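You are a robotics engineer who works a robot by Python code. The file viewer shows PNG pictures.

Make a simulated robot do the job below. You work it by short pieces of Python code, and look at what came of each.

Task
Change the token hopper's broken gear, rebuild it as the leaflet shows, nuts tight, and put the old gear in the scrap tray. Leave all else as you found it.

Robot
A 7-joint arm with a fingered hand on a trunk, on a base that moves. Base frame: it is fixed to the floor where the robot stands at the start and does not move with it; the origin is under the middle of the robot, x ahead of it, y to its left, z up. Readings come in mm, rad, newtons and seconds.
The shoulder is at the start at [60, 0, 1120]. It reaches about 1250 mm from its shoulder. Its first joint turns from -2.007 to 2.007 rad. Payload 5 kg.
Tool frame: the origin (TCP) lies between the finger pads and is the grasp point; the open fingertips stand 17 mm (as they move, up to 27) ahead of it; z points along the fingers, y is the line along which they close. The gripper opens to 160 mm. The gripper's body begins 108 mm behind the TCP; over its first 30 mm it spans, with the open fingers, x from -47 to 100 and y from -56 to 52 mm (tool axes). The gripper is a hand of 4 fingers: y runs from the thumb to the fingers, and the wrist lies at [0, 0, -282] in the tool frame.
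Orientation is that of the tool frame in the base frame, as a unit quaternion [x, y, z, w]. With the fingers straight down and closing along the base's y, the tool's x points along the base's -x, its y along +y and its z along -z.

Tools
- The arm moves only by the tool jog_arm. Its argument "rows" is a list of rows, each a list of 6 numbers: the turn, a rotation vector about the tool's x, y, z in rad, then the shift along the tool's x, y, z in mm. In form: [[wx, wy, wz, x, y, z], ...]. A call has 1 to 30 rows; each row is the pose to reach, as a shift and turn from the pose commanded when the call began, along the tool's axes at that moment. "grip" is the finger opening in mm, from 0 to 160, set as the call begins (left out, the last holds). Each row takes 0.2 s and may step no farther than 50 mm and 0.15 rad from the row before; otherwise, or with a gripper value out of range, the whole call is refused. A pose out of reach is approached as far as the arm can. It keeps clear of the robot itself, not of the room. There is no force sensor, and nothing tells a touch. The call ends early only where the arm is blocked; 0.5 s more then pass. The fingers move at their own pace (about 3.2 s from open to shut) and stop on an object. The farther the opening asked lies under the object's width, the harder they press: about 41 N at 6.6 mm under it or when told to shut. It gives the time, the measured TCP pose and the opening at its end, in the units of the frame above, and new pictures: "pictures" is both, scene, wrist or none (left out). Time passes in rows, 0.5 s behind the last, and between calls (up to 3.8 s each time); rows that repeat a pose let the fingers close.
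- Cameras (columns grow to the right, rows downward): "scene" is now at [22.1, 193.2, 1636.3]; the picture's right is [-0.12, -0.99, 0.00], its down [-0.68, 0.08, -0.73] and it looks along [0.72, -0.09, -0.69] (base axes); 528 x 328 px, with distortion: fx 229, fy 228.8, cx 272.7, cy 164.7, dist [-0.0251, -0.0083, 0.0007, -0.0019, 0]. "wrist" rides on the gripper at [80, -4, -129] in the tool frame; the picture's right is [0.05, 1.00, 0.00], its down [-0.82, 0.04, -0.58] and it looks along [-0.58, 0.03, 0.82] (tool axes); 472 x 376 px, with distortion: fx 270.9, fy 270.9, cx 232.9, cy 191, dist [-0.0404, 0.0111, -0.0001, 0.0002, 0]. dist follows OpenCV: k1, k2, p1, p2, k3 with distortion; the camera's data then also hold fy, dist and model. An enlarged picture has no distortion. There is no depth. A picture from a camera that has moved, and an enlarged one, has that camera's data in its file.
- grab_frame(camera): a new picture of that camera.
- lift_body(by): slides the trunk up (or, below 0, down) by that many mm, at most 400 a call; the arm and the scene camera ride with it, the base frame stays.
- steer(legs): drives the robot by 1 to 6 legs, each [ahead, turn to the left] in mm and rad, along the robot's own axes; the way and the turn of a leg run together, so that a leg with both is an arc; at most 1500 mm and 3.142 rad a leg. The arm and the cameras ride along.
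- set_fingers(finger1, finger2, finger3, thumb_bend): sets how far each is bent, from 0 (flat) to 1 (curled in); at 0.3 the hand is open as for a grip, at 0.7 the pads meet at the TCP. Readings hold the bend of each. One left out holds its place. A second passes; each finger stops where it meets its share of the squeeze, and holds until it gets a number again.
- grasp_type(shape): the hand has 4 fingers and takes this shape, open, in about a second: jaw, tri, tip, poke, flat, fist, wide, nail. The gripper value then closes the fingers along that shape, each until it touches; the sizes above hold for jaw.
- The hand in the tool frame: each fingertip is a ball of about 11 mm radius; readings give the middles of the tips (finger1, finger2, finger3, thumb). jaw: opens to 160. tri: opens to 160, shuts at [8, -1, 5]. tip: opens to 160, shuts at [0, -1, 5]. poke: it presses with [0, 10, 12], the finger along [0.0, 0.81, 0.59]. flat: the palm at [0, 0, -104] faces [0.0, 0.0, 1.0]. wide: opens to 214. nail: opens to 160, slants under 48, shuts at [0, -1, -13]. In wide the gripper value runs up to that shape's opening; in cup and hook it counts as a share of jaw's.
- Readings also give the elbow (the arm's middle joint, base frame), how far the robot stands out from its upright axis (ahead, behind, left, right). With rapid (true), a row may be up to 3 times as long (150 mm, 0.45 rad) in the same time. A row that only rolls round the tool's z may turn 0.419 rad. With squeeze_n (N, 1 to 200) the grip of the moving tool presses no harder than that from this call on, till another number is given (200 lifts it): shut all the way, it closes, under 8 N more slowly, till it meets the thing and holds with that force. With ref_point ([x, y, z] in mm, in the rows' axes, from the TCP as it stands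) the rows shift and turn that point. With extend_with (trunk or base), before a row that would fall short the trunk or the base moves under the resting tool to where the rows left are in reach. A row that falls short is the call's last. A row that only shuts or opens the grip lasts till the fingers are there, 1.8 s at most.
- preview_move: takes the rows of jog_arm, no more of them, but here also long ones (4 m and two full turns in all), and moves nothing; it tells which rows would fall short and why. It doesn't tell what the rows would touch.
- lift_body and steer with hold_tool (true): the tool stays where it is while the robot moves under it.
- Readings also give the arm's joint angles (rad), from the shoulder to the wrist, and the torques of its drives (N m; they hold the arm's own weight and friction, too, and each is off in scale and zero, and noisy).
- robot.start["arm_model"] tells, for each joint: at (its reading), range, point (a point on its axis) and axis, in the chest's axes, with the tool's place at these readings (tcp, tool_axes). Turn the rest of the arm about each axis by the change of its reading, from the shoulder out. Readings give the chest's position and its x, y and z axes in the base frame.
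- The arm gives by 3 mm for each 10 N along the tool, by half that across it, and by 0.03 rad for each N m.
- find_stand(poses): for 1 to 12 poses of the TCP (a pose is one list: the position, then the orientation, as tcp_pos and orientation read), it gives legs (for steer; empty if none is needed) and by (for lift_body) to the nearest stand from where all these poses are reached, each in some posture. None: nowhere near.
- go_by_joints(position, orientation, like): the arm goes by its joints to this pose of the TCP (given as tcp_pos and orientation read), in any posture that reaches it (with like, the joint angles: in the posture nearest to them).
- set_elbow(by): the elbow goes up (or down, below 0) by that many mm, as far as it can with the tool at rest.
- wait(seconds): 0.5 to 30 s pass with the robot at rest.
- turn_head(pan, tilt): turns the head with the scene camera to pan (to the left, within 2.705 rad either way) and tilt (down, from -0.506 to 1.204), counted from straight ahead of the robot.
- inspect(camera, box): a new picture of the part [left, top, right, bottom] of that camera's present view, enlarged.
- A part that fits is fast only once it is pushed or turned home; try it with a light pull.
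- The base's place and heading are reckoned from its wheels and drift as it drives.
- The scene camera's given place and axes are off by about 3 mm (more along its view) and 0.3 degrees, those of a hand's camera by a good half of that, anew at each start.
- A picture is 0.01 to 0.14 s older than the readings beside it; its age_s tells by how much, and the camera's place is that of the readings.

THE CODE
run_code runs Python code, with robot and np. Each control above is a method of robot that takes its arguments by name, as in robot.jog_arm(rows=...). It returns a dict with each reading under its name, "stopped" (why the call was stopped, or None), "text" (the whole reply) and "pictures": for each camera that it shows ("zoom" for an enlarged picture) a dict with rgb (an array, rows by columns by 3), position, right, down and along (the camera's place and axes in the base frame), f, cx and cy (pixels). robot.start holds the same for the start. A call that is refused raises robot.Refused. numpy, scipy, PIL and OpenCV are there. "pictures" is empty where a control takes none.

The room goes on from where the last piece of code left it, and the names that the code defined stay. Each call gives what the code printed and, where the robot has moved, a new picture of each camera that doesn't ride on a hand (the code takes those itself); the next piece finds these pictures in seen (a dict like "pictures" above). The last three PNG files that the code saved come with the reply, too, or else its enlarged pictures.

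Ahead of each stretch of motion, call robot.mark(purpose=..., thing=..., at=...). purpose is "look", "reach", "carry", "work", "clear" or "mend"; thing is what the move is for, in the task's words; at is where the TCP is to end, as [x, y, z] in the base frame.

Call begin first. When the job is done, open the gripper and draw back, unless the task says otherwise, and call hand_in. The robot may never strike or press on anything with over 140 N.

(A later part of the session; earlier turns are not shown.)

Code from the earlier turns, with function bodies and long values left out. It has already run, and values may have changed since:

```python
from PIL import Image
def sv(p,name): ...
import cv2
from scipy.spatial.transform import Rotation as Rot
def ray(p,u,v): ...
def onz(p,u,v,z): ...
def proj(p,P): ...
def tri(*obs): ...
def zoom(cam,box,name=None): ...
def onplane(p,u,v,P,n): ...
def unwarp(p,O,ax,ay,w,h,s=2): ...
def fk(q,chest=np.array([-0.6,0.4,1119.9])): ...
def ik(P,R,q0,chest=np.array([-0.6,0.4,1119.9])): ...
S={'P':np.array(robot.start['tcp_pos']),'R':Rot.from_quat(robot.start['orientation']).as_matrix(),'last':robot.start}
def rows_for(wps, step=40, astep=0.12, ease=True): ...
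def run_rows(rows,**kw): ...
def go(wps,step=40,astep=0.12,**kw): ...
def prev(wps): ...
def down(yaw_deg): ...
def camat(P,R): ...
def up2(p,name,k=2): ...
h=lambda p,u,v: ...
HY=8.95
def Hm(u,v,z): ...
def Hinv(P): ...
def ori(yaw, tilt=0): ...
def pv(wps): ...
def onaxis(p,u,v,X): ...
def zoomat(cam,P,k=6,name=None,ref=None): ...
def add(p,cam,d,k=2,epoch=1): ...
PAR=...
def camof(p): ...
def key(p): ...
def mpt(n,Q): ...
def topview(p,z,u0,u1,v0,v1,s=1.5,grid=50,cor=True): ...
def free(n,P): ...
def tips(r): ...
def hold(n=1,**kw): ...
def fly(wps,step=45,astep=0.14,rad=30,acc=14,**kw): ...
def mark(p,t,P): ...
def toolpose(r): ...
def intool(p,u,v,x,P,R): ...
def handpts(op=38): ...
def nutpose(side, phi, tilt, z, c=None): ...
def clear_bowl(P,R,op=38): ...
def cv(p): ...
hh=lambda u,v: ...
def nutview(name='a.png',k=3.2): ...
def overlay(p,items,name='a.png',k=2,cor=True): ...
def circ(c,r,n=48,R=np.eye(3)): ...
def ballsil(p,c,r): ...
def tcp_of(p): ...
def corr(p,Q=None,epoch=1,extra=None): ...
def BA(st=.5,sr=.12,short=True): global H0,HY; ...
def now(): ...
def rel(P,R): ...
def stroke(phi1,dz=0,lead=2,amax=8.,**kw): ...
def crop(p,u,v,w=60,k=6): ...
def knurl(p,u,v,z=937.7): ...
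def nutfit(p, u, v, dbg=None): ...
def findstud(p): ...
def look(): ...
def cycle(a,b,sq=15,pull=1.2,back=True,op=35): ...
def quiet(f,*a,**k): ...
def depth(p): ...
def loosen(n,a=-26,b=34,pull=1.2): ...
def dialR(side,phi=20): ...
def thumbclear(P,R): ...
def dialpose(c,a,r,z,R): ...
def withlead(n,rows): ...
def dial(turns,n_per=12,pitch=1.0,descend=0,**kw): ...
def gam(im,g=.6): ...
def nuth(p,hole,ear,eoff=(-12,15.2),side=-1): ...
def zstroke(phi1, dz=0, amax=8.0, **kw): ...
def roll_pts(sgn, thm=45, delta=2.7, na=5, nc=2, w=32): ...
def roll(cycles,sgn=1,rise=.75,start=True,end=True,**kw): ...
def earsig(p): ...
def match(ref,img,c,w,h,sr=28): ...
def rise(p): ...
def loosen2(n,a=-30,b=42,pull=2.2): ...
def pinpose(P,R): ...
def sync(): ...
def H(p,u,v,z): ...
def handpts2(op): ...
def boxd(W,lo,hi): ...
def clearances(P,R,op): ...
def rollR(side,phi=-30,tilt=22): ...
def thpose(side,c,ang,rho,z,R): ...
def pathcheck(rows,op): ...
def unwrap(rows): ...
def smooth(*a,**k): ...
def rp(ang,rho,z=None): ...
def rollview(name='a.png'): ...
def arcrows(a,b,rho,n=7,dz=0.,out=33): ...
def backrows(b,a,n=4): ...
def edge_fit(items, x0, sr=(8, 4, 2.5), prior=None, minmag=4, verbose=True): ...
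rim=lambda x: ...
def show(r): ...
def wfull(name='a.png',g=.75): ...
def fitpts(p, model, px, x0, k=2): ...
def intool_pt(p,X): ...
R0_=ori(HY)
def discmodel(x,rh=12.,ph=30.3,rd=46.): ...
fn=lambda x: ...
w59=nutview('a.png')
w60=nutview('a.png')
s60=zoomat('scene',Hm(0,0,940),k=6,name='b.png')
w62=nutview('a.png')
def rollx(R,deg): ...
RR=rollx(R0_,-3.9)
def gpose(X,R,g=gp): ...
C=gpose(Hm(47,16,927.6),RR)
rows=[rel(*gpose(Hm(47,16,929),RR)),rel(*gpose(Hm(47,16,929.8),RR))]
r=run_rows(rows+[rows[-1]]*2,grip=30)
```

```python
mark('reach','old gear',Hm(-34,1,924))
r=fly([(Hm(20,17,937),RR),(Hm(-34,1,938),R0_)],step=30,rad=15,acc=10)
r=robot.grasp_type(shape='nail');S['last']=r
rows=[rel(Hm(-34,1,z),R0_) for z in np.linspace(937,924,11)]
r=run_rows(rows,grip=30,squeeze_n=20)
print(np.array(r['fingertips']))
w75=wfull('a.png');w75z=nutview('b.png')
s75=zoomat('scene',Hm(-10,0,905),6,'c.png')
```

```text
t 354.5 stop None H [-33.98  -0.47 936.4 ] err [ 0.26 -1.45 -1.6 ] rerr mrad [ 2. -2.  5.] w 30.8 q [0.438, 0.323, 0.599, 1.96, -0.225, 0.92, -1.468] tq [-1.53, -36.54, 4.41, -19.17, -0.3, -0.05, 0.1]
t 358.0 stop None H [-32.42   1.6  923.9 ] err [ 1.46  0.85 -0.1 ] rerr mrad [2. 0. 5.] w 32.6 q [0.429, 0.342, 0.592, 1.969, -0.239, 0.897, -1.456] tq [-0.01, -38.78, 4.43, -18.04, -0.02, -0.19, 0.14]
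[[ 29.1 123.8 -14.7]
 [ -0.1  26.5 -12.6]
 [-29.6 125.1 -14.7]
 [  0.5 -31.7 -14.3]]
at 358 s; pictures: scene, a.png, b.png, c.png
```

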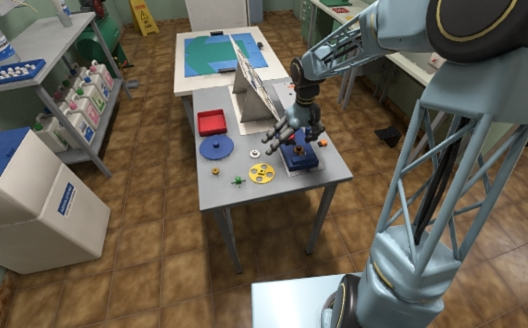

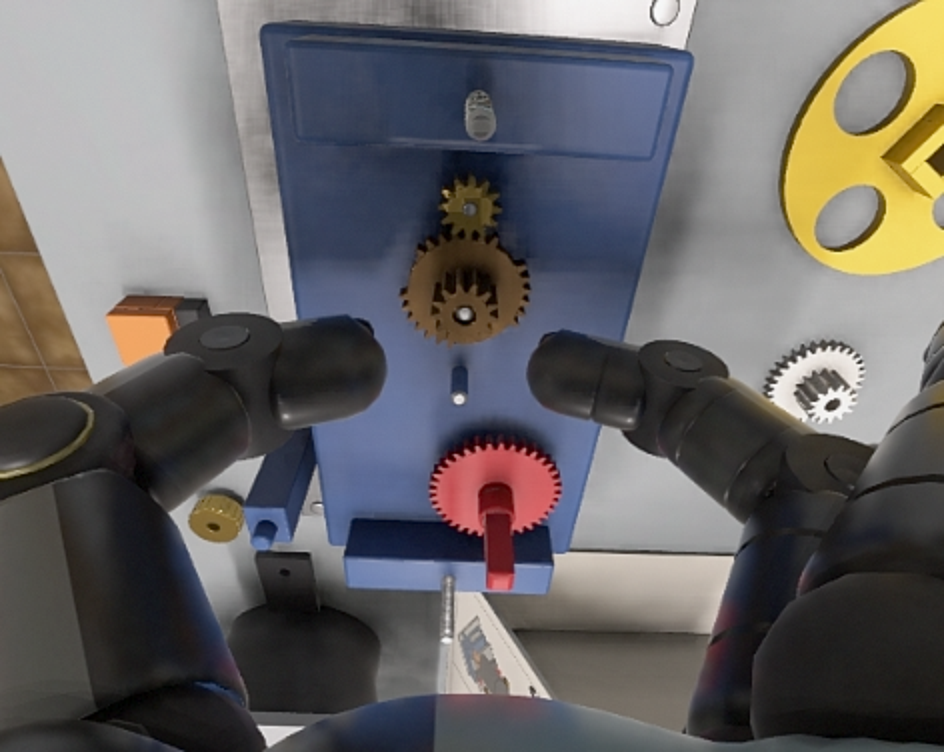

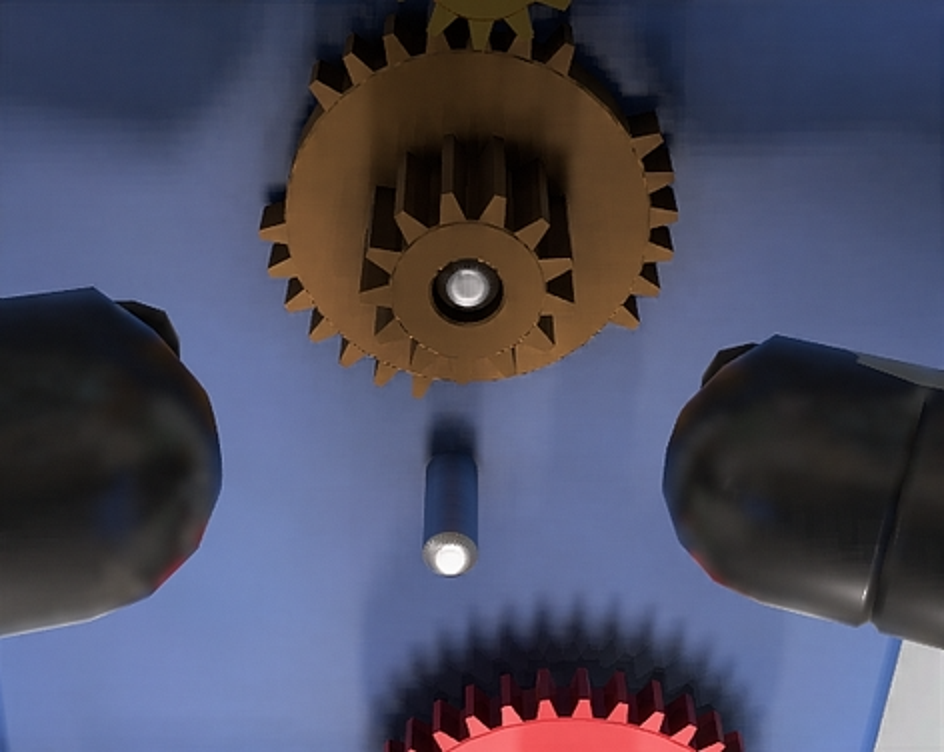

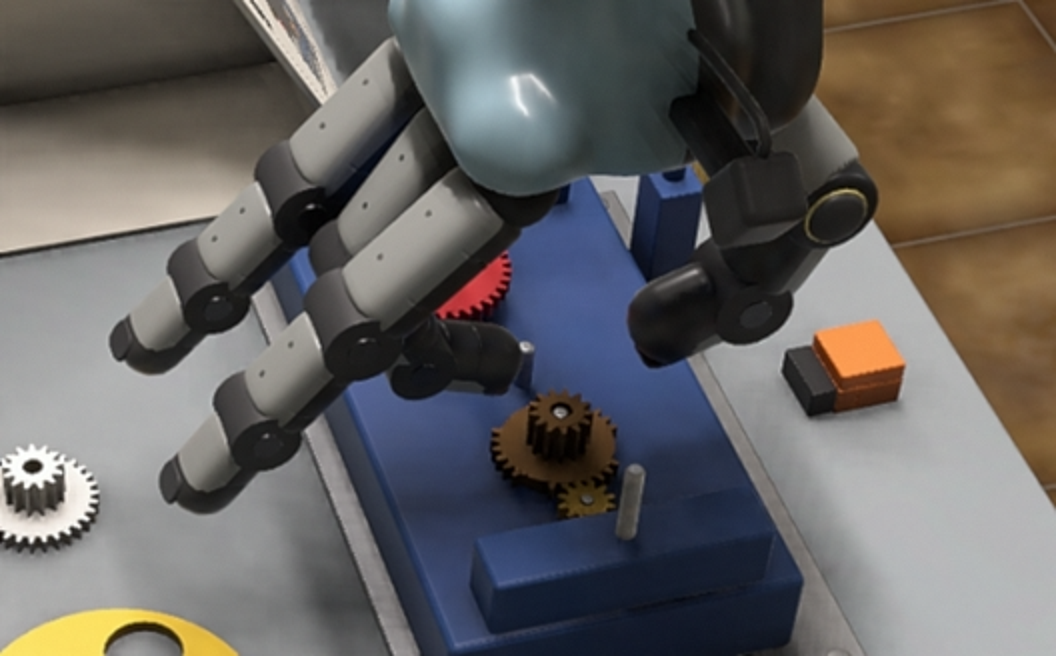

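```python
w75g=zoom('wrist',[186,82,286,182]);up2(w75g,'a.png')
w75b=zoom('wrist',[196,75,274,137]);up2(w75b,'b.png')
print(w75g['rgb'].shape,w75g['f'],w75b['f'])
def recti(p,c,half,ppm=12,cor=True,g=.7):
    # top view in hopper axes: up = -u (as in the wrist picture), right = +v
    q=corr(p) if cor else p
    n=int(2*half*ppm);a=(np.arange(n)-(n-1)/2)/ppm
    V,U=np.meshgrid(a,a);eu=Hm(1,0,0)-Hm(0,0,0);ev=Hm(0,1,0)-Hm(0,0,0)
    X=np.array(c)+U[...,None]*eu+V[...,None]*ev
    uv=proj(q,X.reshape(-1,3)).reshape(n,n,2).astype(np.float32)
    return gam(cv2.remap(p['rgb'],uv[...,0],uv[...,1],cv2.INTER_CUBIC),g)
print(Hinv(onz(corr(w75z),*hh(467,289),908)),Hinv(onz(corr(w75z),*hh(450,558),906)))
```

```text
(376, 472, 3) 1010.7 1621.9
[-35.69  -0.5  908.  ] [ -2.37  -0.49 906.  ]
at 358 s; pictures: a.png, b.png
```

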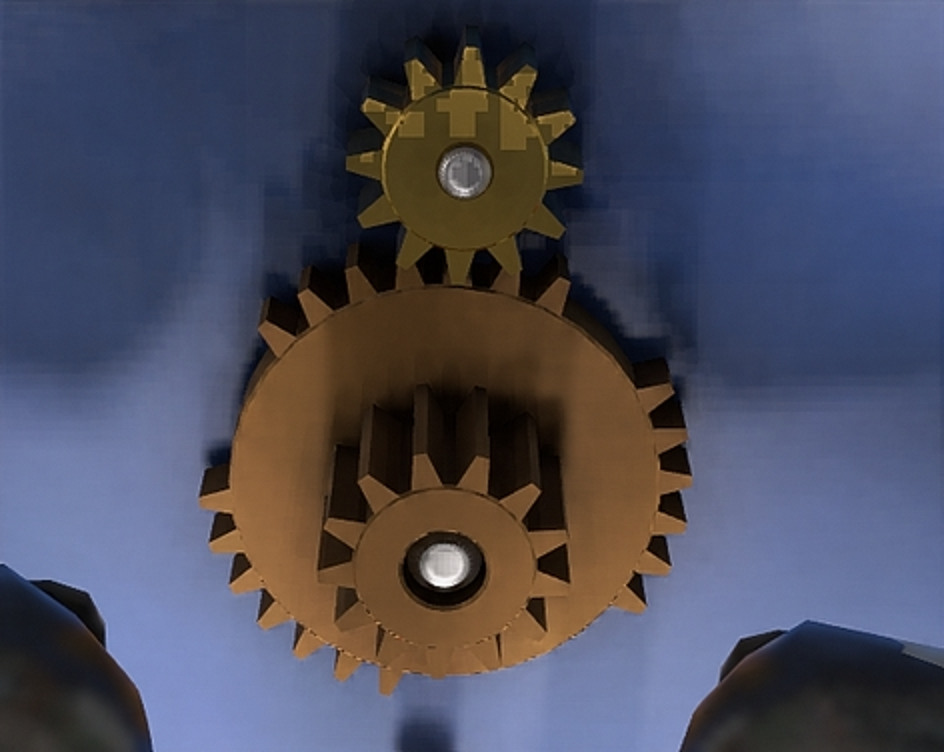

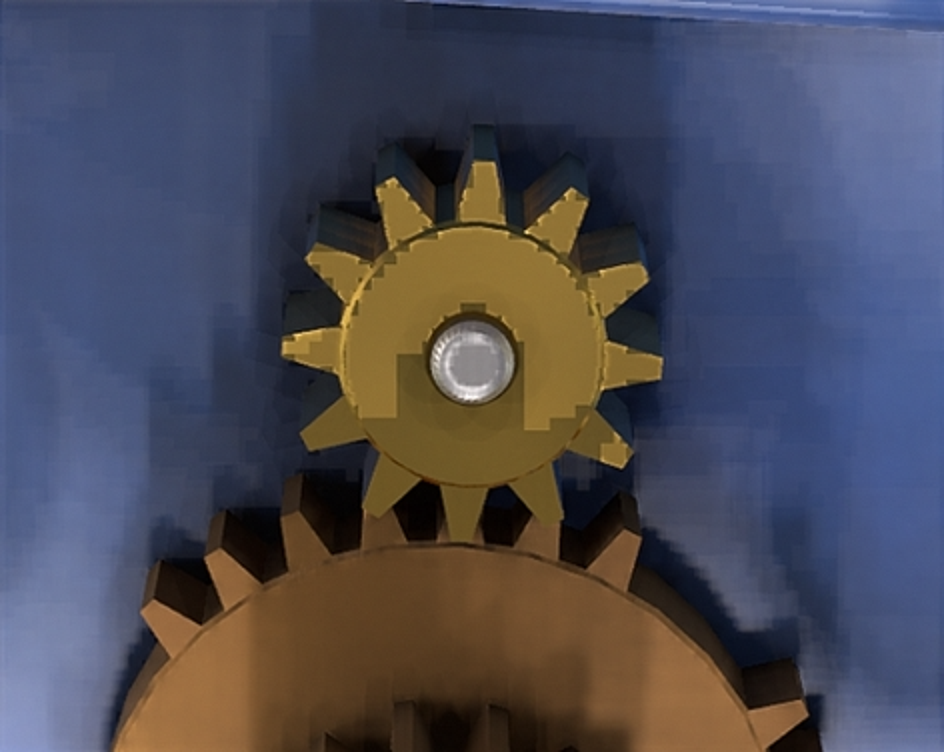

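```python
def toolcam(p):
    q=corr(p);P,R=tcp_of(p);d=dict(q);d['position']=R.T@(np.array(q['position'])-P)
    for k in ('right','down','along'): d[k]=R.T@np.array(q[k])
    return d
def teeth(N,r0,r1,w0,w1,ph,z,which=None,n=5,lo=.15,hi=.9):
    out=[];s=np.linspace(lo,hi,n)
    for k in (range(N) if which is None else which):
        a=np.radians(ph)+2*np.pi*k/N;er=np.array([np.cos(a),np.sin(a),0]);et=np.array([-np.sin(a),np.cos(a),0])
        for sg in (1,-1): out.append(np.outer(r0+(r1-r0)*s,er)+np.outer(sg*(w0+(w1-w0)*s),et)+[0,0,z])
    return out
def place(pls,c,R=np.eye(3)): return [p@R.T+c for p in pls]
def polar(p,c,r0,r1,cor=True,R=None,n=1440):
    q=corr(p) if cor else p;a=np.arange(n)*2*np.pi/n;rr=np.linspace(r0,r1,12)
    R=Rot.from_euler('z',HY,degrees=True).as_matrix() if R is None else R
    X=np.array(c)+np.stack([np.outer(rr,np.cos(a)),np.outer(rr,np.sin(a)),np.zeros((12,n))],-1)@R.T
    uv=proj(q,X.reshape(-1,3)).reshape(12,n,2).astype(np.float32)
    return cv2.remap(p['rgb'],uv[...,0],uv[...,1],cv2.INTER_LINEAR)
q=corr(w75g)
x=edge_fit([(q,lambda x:[circ([x[0],x[1],908],x[2])],None)],list(onz(q,*hh(445,570),908)[:2])+[7.2]);cP=np.r_[x[:2],908];print(Hinv(cP))
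x=edge_fit([(q,lambda x:[circ([cP[0]+x[0],cP[1]+x[1],x[3]],x[2])],None)],[0,0,18.6,894],prior=[.05,.05,5,5]);zW=x[3]
x=edge_fit([(q,lambda x:[circ([x[0],x[1],895],x[2])],None)],list(onz(q,*hh(466,168),895)[:2])+[6.5]);cB=np.r_[x[:2],895];print(Hinv(cB))
Image.fromarray(recti(w75g,cP*[1,1,0]+[0,0,zW],38)).save('a.png');Image.fromarray(recti(w75g,cP,14,30)).save('b.png')
print('tool',intool_pt(w75g,cP))
```

```text
fit [485.59  35.3    7.38] n [43] med 0.41
[-35.4   -0.44 908.  ]
fit [ -0.     0.02  18.41 893.92] n [46] med 0.41
fit [458.1   30.74   6.45] n [47] med 0.38
[-63.27  -0.41 895.  ]
tool [ 0.6   0.33 15.76]
at 358 s; pictures: a.png, b.png
```

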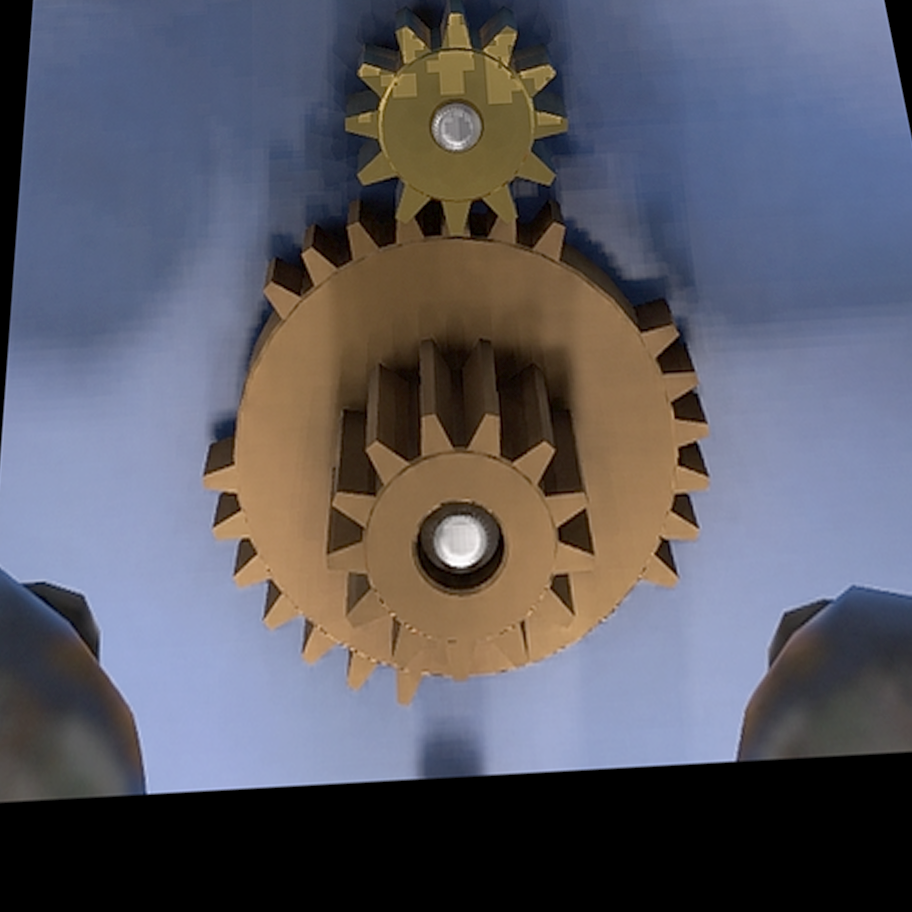

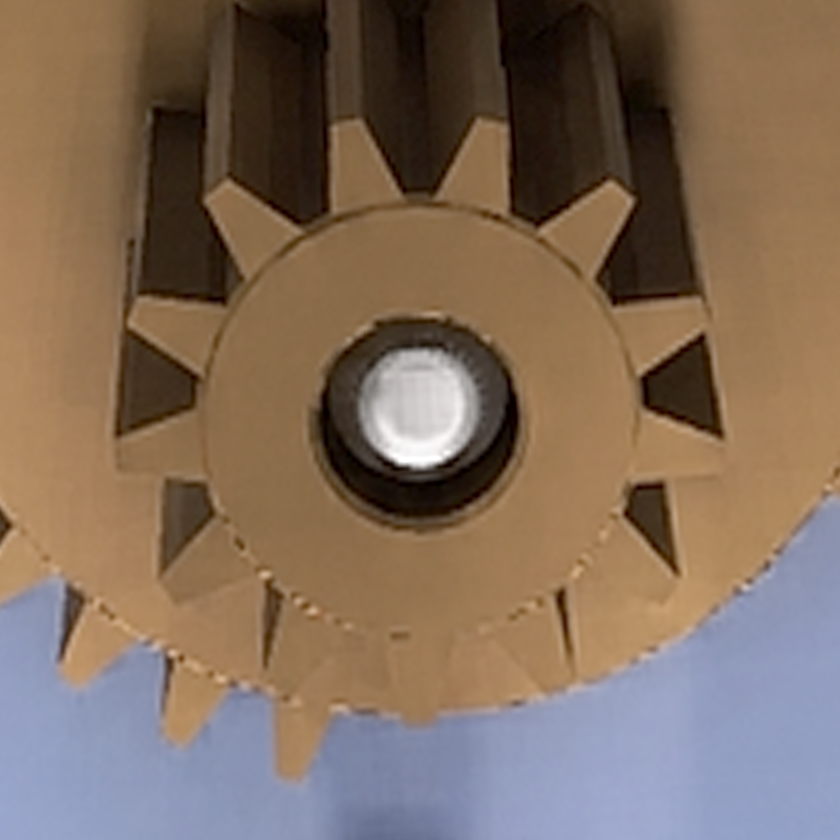

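```python
tz=toolcam(w75z);print((proj(tz,[[0,0,-13.5],[0,-1,-13.5],[0,0,-1],[0,-1,-1]])+.5)*2-.5)
G=Hm(-34.6,2.2,894.2);mark('reach','old gear',G)
rows=[rel(Hm(-34.6,2.2,z),R0_) for z in (919,910,902,897,894.2)]
r=run_rows(rows,grip=29)
print(np.array(r['fingertips']))
w76z=nutview('a.png');s76=zoomat('scene',Hm(-10,0,905),6,'c.png')
```

```text
[[463.09 470.79]
 [450.7  470.24]
 [463.71 389.7 ]
 [452.17 389.17]]
t 359.5 stop None H [-34.24   2.21 894.6 ] err [0.35 0.07 0.4 ] rerr mrad [ 2. -2.  5.] w 27.8 q [0.429, 0.38, 0.599, 1.997, -0.283, 0.843, -1.417] tq [-2.28, -38.76, 3.62, -17.44, -0.26, -0.13, 0.52]
[[ 29.8 126.  -14.5]
 [ -0.1  24.5 -12.2]
 [-29.6 125.1 -14.7]
 [ -0.5 -27.4 -14.6]]
at 359 s; pictures: scene, a.png, c.png
```

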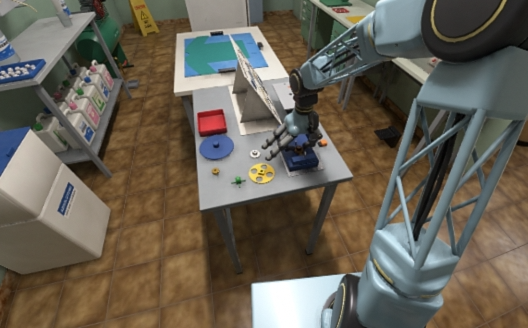

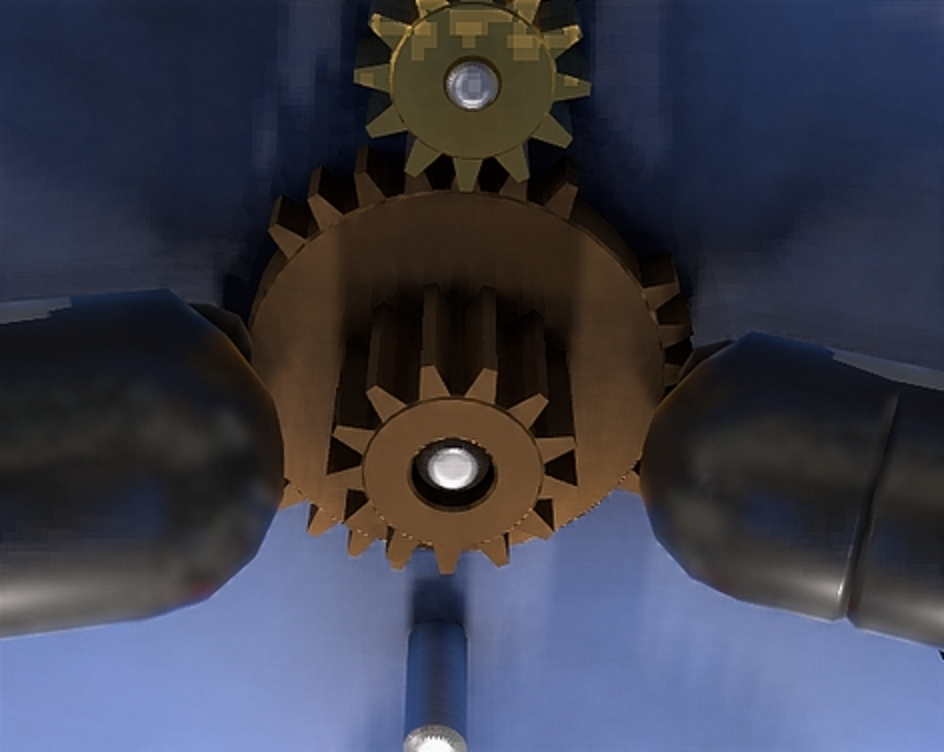

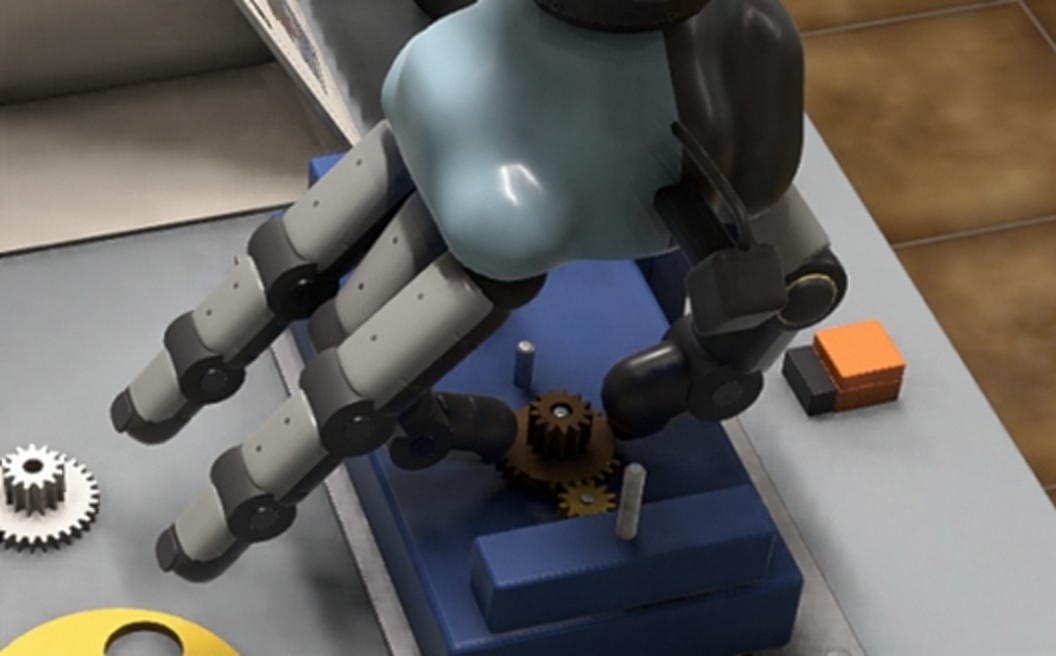

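```python
r=hold(2,grip=0,squeeze_n=15)
print(np.array(r['fingertips']))
OLDGRIP=(S['P'].copy(),S['R'].copy())
w77z=nutview('a.png');w77=wfull(None)
```

```text
t 361.2 stop None H [-34.31   2.42 894.4 ] err [0.25 0.27 0.2 ] rerr mrad [ 0. -2.  5.] w 10.5 q [0.429, 0.38, 0.599, 1.997, -0.283, 0.843, -1.415] tq [-1.54, -39.94, 4.21, -19.03, -0.32, -0.31, 0.36]
[[ 30.4 108.1  -2.1]
 [  0.2  14.4 -11.9]
 [-30.6 107.9  -2.1]
 [ -0.2 -18.6 -15. ]]
at 361 s; pictures: scene, a.png
```

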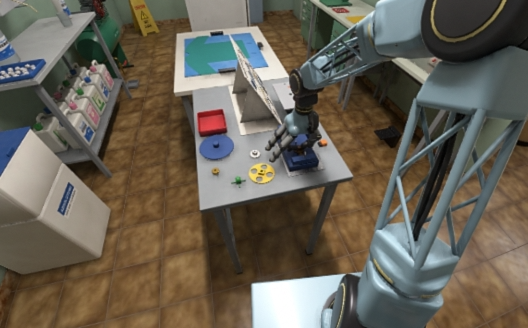

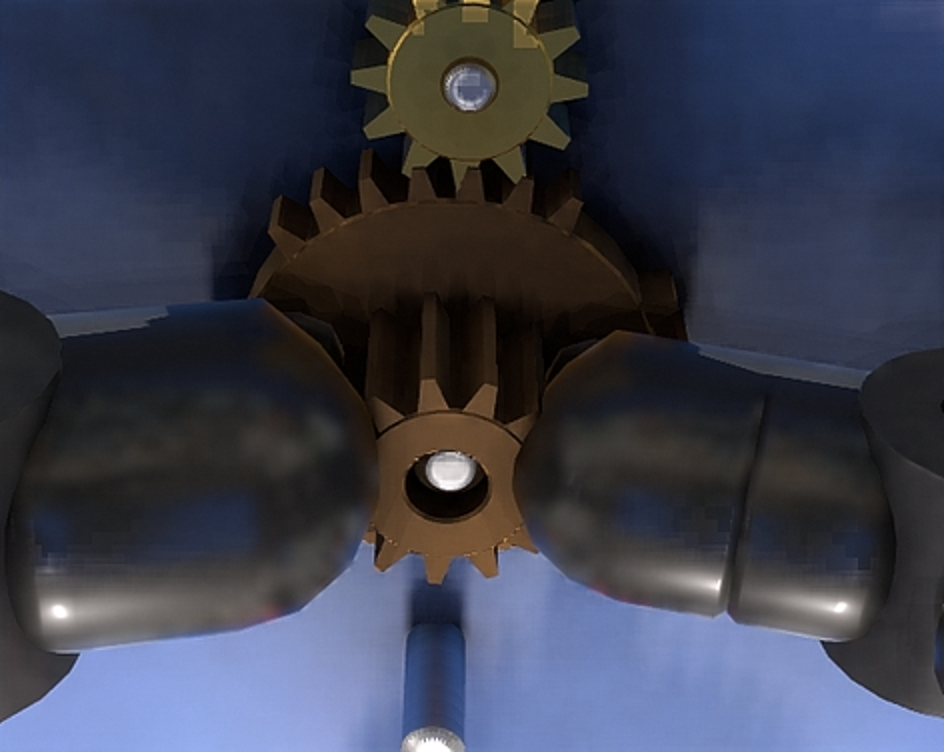

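```python
P,R=OLDGRIP
mark('carry','old gear',P+[0,0,32])
r=run_rows([rel(P+[0,0,z],R) for z in (3,9,17,25,32)])
print(np.array(r['fingertips']))
w78z=nutview('a.png');w78=wfull(None)
s78=zoomat('scene',Hm(-10,0,905),6,'b.png')
s78t=zoomat('scene',Hm(200,309,860),6,'c.png')
```

```text
t 362.6 stop None H [-34.1    0.67 925.6 ] err [ 0.75 -1.43 -0.6 ] rerr mrad [ 2. -2.  5.] w 10.4 q [0.449, 0.34, 0.616, 1.97, -0.246, 0.902, -1.449] tq [-0.45, -38.87, 3.92, -19.38, -0.26, -0.15, 0.22]
[[ 30.2 100.2   3.6]
 [  0.2  14.4 -11.9]
 [-30.3 100.    3.2]
 [ -0.2 -18.6 -15. ]]
at 363 s; pictures: scene, a.png, b.png, c.png
```

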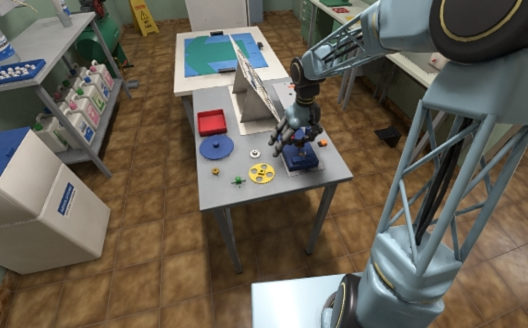

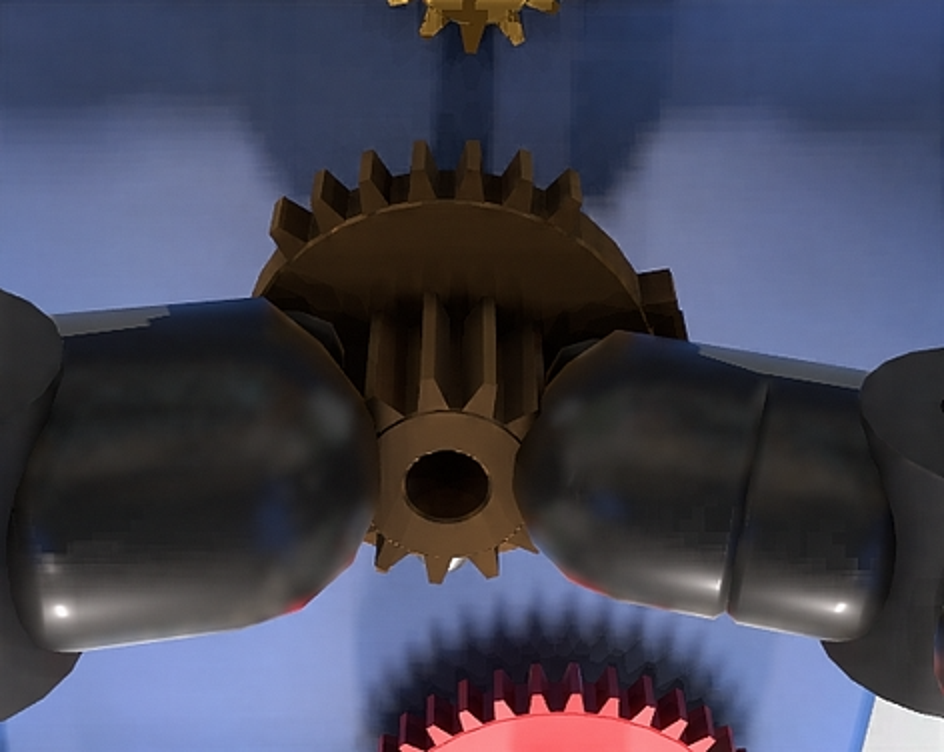

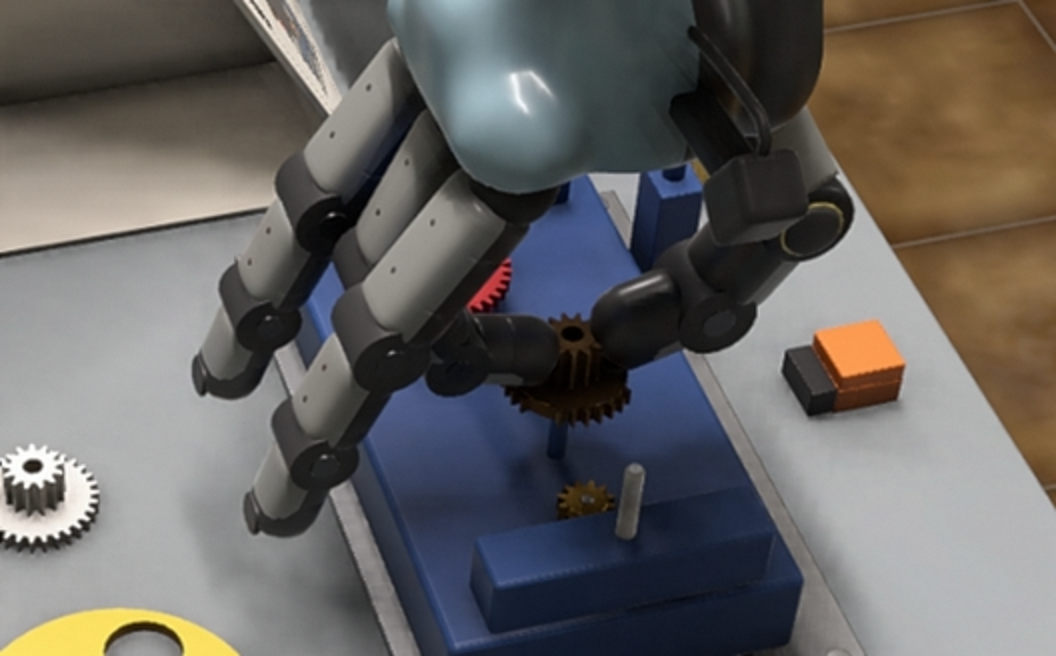

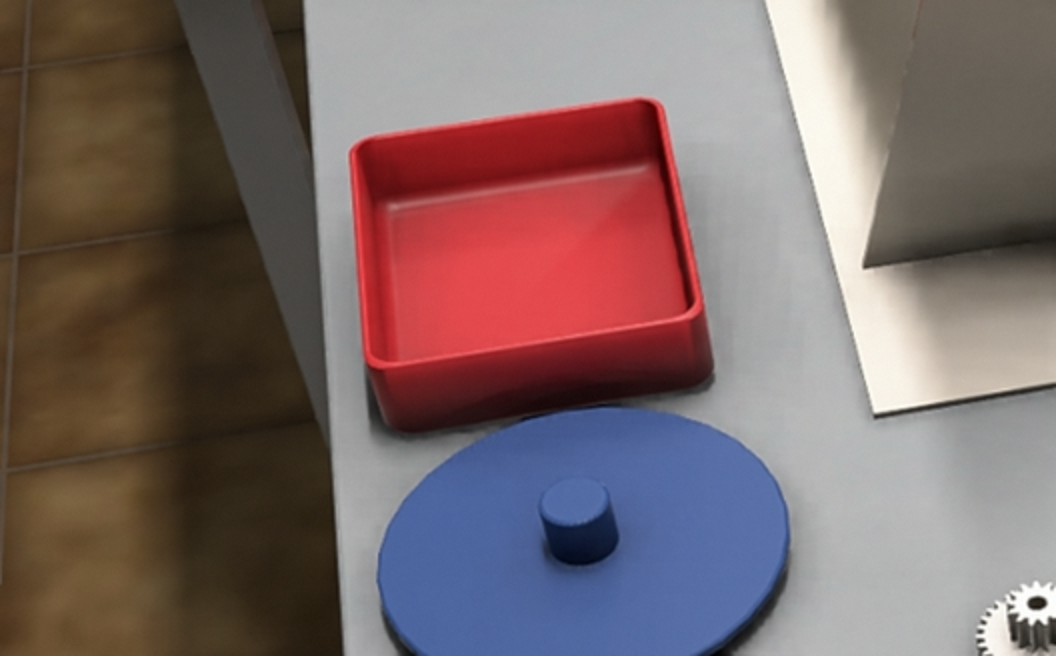

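```python
q=corr(s78t)
for z in (880,885,890,895):
    print(z,[np.round(Hinv(onz(q,*hh(*p),z))[:2]).tolist() for p in [(347,141),(661,94),(704,318),(366,372)]])
print('foot',[np.round(Hinv(onz(q,*hh(*p),850))[:2]).tolist() for p in [(388,436),(717,387)]])
print('floor',[np.round(Hinv(onz(q,*hh(*p),853))[:2]).tolist() for p in [(385,208),(655,166)]])
print('leaf foot',[np.round(Hinv(onz(q,*hh(*p),851))[:2]).tolist() for p in [(875,415),(865,268),(1056,243)]])
print('lid',[np.round(Hinv(onz(q,*hh(*p),859))[:2]).tolist() for p in [(378,580),(789,530),(600,407)]])
# finger joints in tool frame from two cameras
qs=corr(s78);Pt,Rt=tcp_of(w78)
def on_tool_x(p,u,v,x):
    o,d=ray(p,*hh(u,v));o=Rt.T@(o-Pt);d=Rt.T@d;return o+d*(x-o[0])/d[0]
print('thumb knuckle',on_tool_x(qs,720,322,13),'f2 knuckle',on_tool_x(qs,455,370,11),'thumb2',on_tool_x(qs,810,230,15))
print('f1 knuckles',on_tool_x(qs,325,466,41),on_tool_x(qs,395,355,42))
```

```text
880 [[324.0, 370.0], [324.0, 248.0], [182.0, 250.0], [183.0, 370.0]]
885 [[316.0, 369.0], [316.0, 248.0], [176.0, 250.0], [177.0, 369.0]]
890 [[309.0, 368.0], [309.0, 248.0], [170.0, 250.0], [171.0, 368.0]]
895 [[302.0, 367.0], [302.0, 248.0], [164.0, 250.0], [165.0, 367.0]]
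foot [[183.0, 369.0], [179.0, 250.0]]
floor [[315.0, 362.0], [315.0, 256.0]]
leaf foot [[148.0, 196.0], [233.0, 185.0], [229.0, 111.0]]
lid [[99.0, 375.0], [87.0, 236.0], [168.0, 292.0]]
thumb knuckle [ 13.   -42.34 -22.28] f2 knuckle [ 11.    41.84 -20.85] thumb2 [ 15.   -65.31 -55.7 ]
f1 knuckles [ 41.    91.23 -22.36] [ 42.    72.17 -62.92]
at 363 s; pictures: none, as the robot has not moved
```

```python
RT=rollx(ori(HY-35),-4)
print(RT@[0,1,0], Hm(.574,.819,0)-Hm(0,0,0))
wps=[(Hm(-25,110,945),R0_),(Hm(90,295,945),rollx(ori(HY-15),-2)),(Hm(270,309.5,935),RT),(Hm(270,309.5,900),RT)]
rows=smooth(wps,45,.14,50,14);print(len(rows),pathcheck(rows,20))
pv(wps+[(Hm(270,309.5,862),RT)])
```

```text
[0.43 0.9  0.07] [0.43 0.9  0.  ]
14 {'bowl': -52, 'leaf': 69, 'rib': 98, 'sens': 65, 'deck': -5}
every row is in reach
fingertips at the last pose, as now bent (base frame): [[751.0, 493.0, 866.0], [741.0, 402.0, 875.0], [806.0, 468.0, 866.0], [727.0, 372.0, 876.0]]
at 363 s; pictures: scene
```

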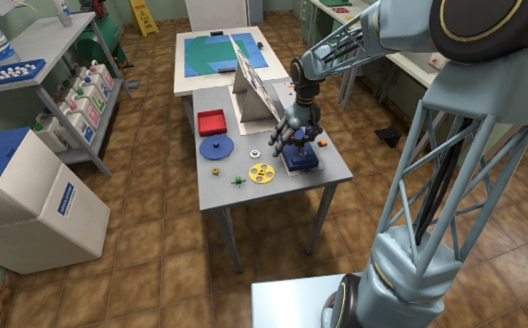

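```python
mark('carry','old gear',Hm(270,309.5,863))
r=run_rows(rows)
print(np.array(r['fingertips']))
w79=wfull('a.png');s79=zoomat('scene',Hm(250,309,880),6,'b.png')
```

```text
t 366.0 stop None H [270.38 309.09 898.8 ] err [ 0.44 -0.34 -1.2 ] rerr mrad [-4. -6.  3.] w 10.6 q [-0.267, 0.984, 0.421, 0.866, -0.325, 1.286, -0.548] tq [-0.6, -74.2, 5.5, -21.31, -0.19, -0.27, 0.33]
[[ 29.8  96.8   4.2]
 [  0.2  14.4 -11.9]
 [-30.5  98.    3.3]
 [  1.2 -20.2 -14.2]]
at 366 s; pictures: scene, a.png, b.png
```

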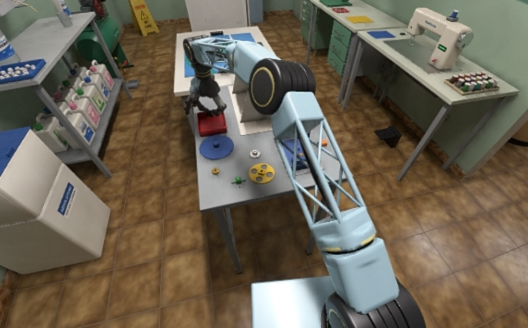

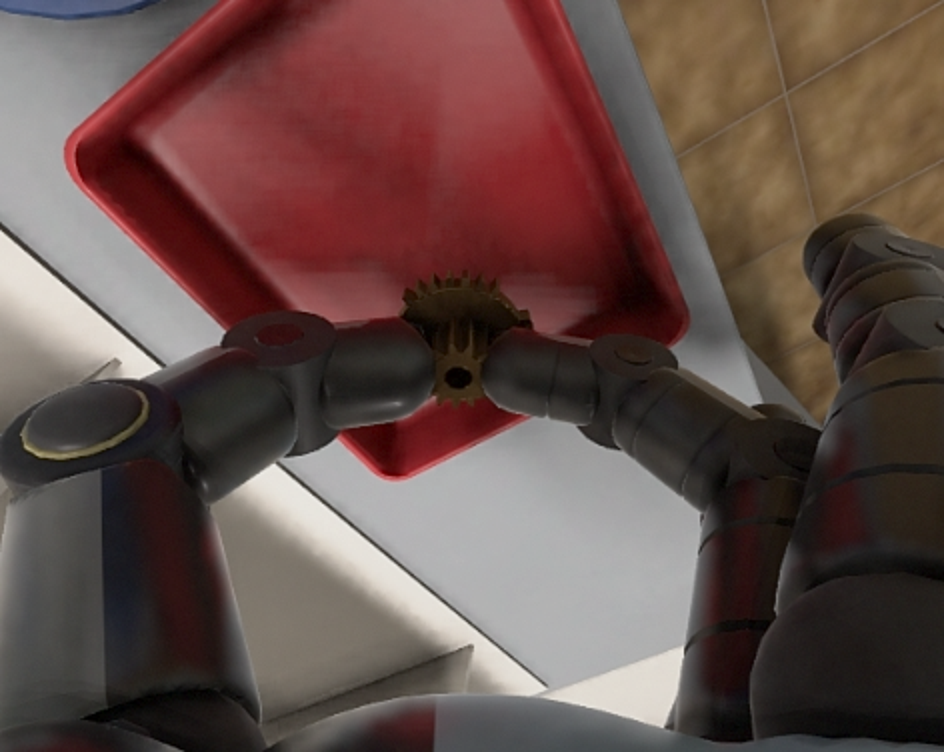

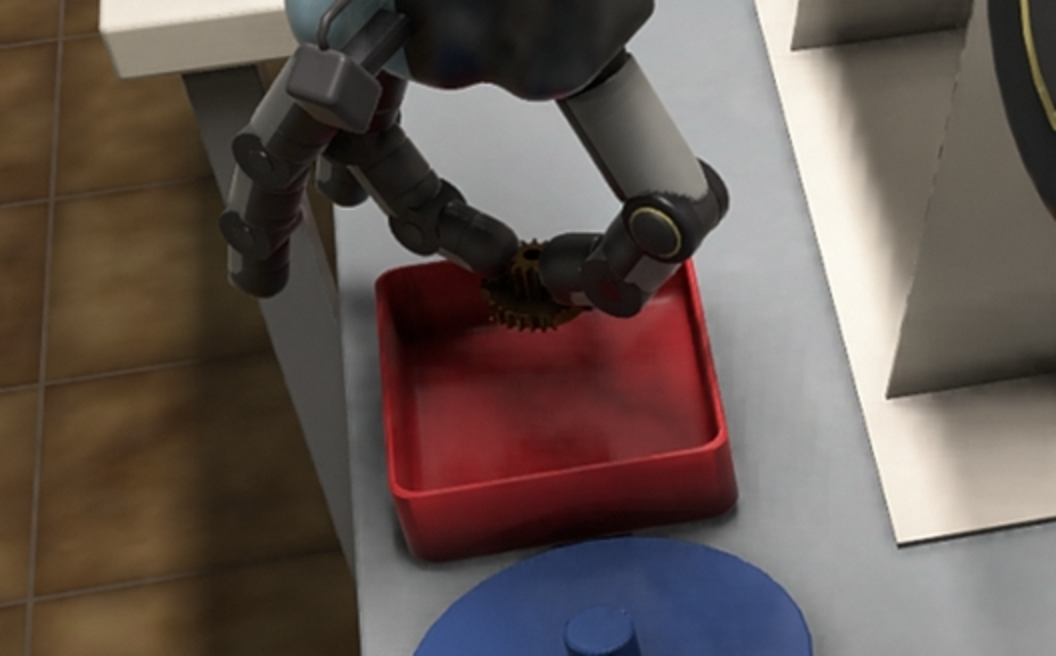

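```python
q=corr(w79)
for z in (878,882,886):
    print(z,[np.round(Hinv(onz(q,*hh(*p),z))[:2],1).tolist() for p in [(55,152),(700,334),(390,489),(210,0),(562,0)]])
def nailpts(d=0,idle=(97,4)):
    ch=[([(0,-19-d,-15),(0,-43-d,-22),(0,-66,-56)],[12.5,14.5,17]),([(0,14.5+d,-12),(0,42+d,-21),(0,58,-60)],[11,13,14])]
    for x in (30,-30): ch.append(([(x,idle[0],idle[1]),(x,idle[0]-8,idle[1]-26),(x,71,-63)],[12.5,13.5,14.5]))
    Ps=[];Rs=[]
    for c,rr in ch:
        c=np.array(c,float)
        for i in range(2):
            for s_ in np.linspace(0,1,7): Ps.append(c[i]+(c[i+1]-c[i])*s_);Rs.append(rr[i]+(rr[i+1]-rr[i])*s_)
    return np.array(Ps),np.array(Rs)
def trayclear(P,R,d):
    Ps,Rs=nailpts(d);W=np.array([Hinv(P+R@x) for x in Ps])
    walls=[((180,249,850),(321,252,882)),((180,367,850),(321,370,882)),((318,249,850),(321,370,882)),((180,249,850),(183,370,882))]
    D=np.min([boxd(W,*w_) for w_ in walls],0)-Rs
    return np.round(D.reshape(4,-1).min(1),1),np.round((W[:,2]-Rs-850).reshape(4,-1).min(1),1)
for u,v,z in [(270,309.5,863),(272,311,863),(274,312,863),(272,311,866)]: print(u,v,z,trayclear(Hm(u,v,z),RT,0),trayclear(Hm(u,v,z),RT,8)[0])
```

```text
878 [[175.8, 246.1], [323.3, 368.9], [322.7, 242.4], [174.2, 302.3], [216.3, 369.6]]
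882 [[176.4, 248.7], [320.0, 368.2], [319.4, 245.1], [174.8, 303.4], [215.8, 368.8]]
886 [[177.1, 251.3], [316.7, 367.5], [316.1, 247.8], [175.5, 304.5], [215.4, 368.1]]
270 309.5 863 (array([ 2.5, 11.9, 16.1, 11.7]), array([14.1, 15. ,  3.3,  3.3])) [-1.8  5.7 16.1 11.7]
272 311 863 (array([ 3.7, 10.3, 17.5, 13.7]), array([14.1, 15. ,  3.3,  3.3])) [-0.4  4.2 17.5 13.7]
274 312 863 (array([ 4.5,  8.4, 18.3, 15.6]), array([14.1, 15. ,  3.3,  3.3])) [ 0.6  3.3 18.3 15.6]
272 311 866 (array([ 5.5, 11.1, 18.6, 14.4]), array([17.1, 18. ,  6.3,  6.3])) [ 0.9  5.4 18.6 14.4]
at 366 s; pictures: none, as the robot has not moved
```

```python
T=lambda z:Hm(272,310,z)
mark('carry','old gear',T(864))
r=run_rows([rel(T(z),RT) for z in (892,880,870,865,864)])
mark('clear','old gear',T(864))
r=hold(1,grip=22)
print(np.array(r['fingertips']))
w80=wfull('a.png');s80=zoomat('scene',Hm(250,309,880),6,'b.png')
```

```text
t 367.3 stop None H [270.59 309.76 863.8 ] err [-1.35 -0.47 -0.2 ] rerr mrad [-4. -6.  3.] w 10.3 q [-0.253, 1.016, 0.445, 0.895, -0.358, 1.237, -0.532] tq [-0.79, -73.87, 7.18, -20.69, -0.08, -0.28, 0.28]
t 368.8 stop None H [270.71 309.84 864.3 ] err [-1.25 -0.37  0.3 ] rerr mrad [-4. -6.  3.] w 22.3 q [-0.255, 1.016, 0.445, 0.895, -0.358, 1.237, -0.532] tq [-1.3, -71.81, 5.19, -21.84, -0.12, -0.2, 0.44]
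[[ 30.1 105.5  -1.5]
 [  0.1  20.7 -12.2]
 [-29.1 106.2  -1.2]
 [  0.5 -24.8 -14.3]]
at 369 s; pictures: scene, a.png, b.png
```

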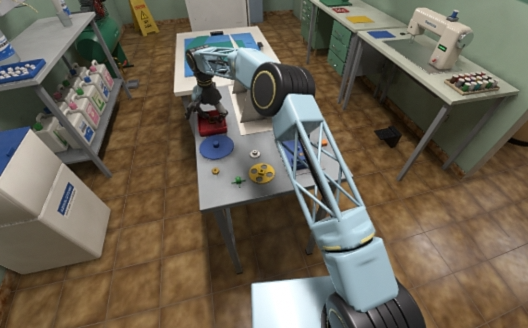

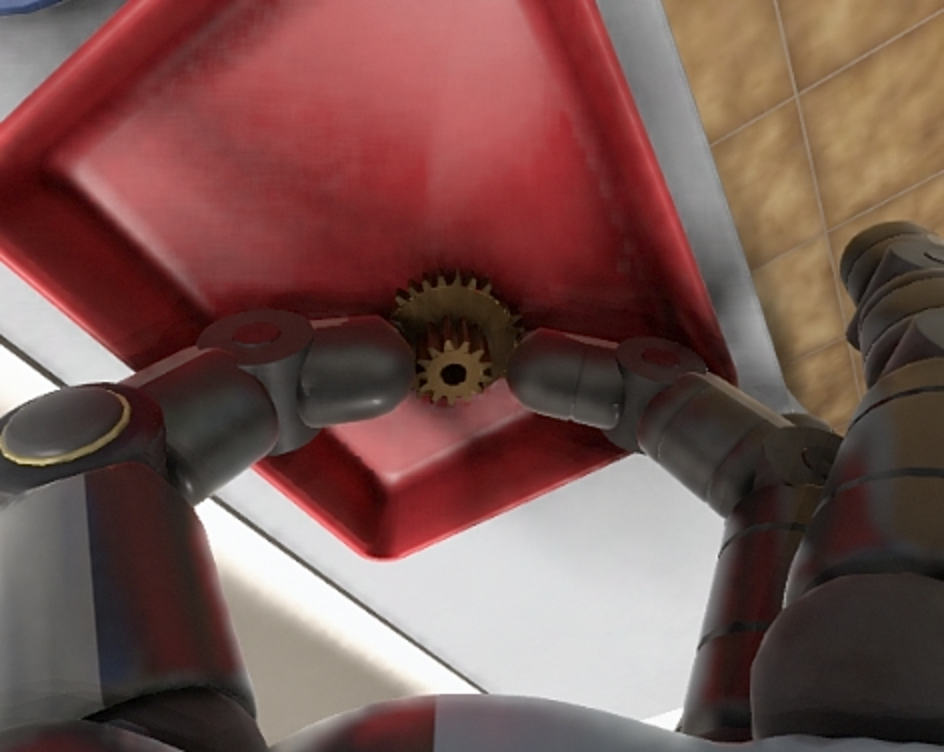

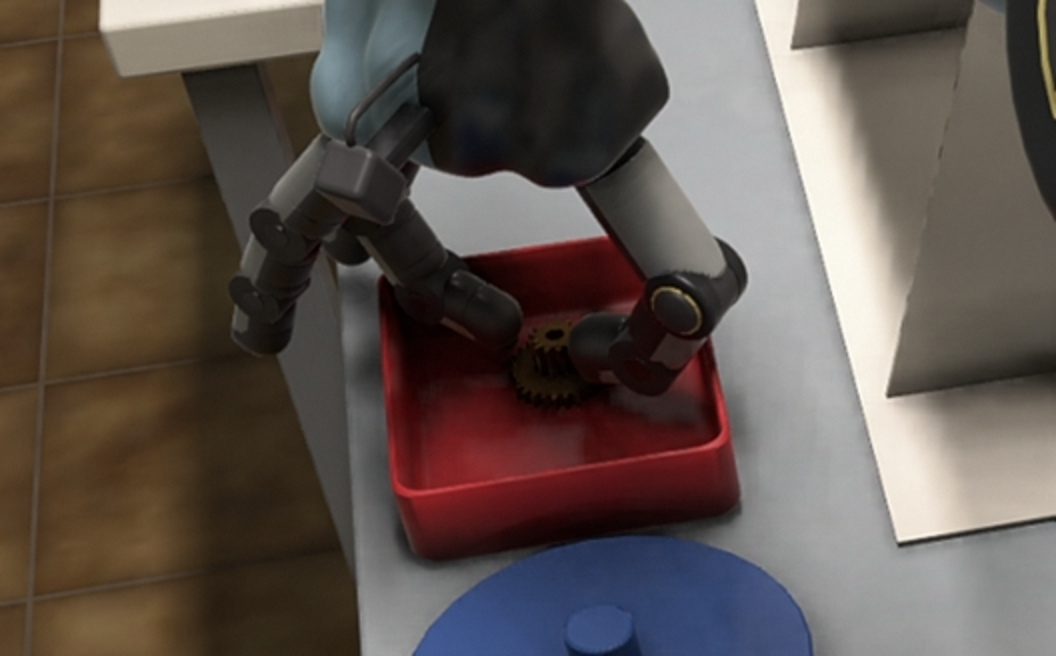

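```python
gN=mpt('gear',PAR);print(Hinv(gN))
RN=rollx(ori(HY+17),-3)
def npose(c,R,z,g=np.array([0.,-1.3,-8.])):
    # TCP pose that puts the pinch axis point g over c, TCP at height z
    P=np.array(c,float)-R@g;P[2]=z;return P,R
A=npose(gN,RN,888)
wps=[(T(925),RT),(Hm(100,285,930),rollx(ori(HY-10),-3.5)),(npose(gN,RN,915)[0],RN),A]
rows=[rel(T(869),RT),rel(T(880),RT)]
P0=S['P'].copy();S['P']=T(880);rr=smooth(wps,45,.14,35,14);S['P']=P0
off=np.r_[0,0,0,S['R'].T@(T(880)-P0)];rows+=[list(map(float,np.array(x)+off)) for x in rr]
print(len(rows),pathcheck(rows,20)['leaf'])
mark('reach','new gear',npose(gN,RN,856.5)[0])
r=run_rows(rows[:3]);
```

```text
[ 20.26 161.17 869.78]
13 58
t 369.9 stop None H [272.5  307.82 893.5 ] err [ 0.85 -2.07  0.07] rerr mrad [-5. -4.  6.] w 22.1 q [-0.257, 0.995, 0.447, 0.867, -0.351, 1.281, -0.539] tq [-2.74, -73.64, 5.97, -20.8, -0.04, -0.28, 0.35]
at 370 s; pictures: scene
```

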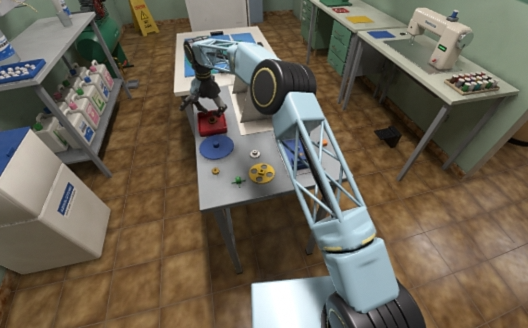

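```python
r=fly(wps,45,.14,35,14,grip=30)
print(np.array(r['fingertips']))
w81=wfull('a.png');w81z=nutview('b.png');s81=zoomat('scene',Hm(20,200,860),5,'c.png')
```

```text
t 372.5 stop None H [ 21.16 162.99 886.1 ] err [ 1.34  0.4  -1.9 ] rerr mrad [-5.  1.  7.] w 29.5 q [0.239, 0.541, 0.724, 1.834, -0.377, 0.927, -1.395] tq [-1.07, -46.32, 6.58, -18.01, -0.07, -0.04, 0.29]
[[ 29.8 125.  -15. ]
 [ -0.1  25.1 -12.1]
 [-30.2 125.5 -14.9]
 [  0.8 -28.1 -13.8]]
at 372 s; pictures: scene, a.png, b.png, c.png
```

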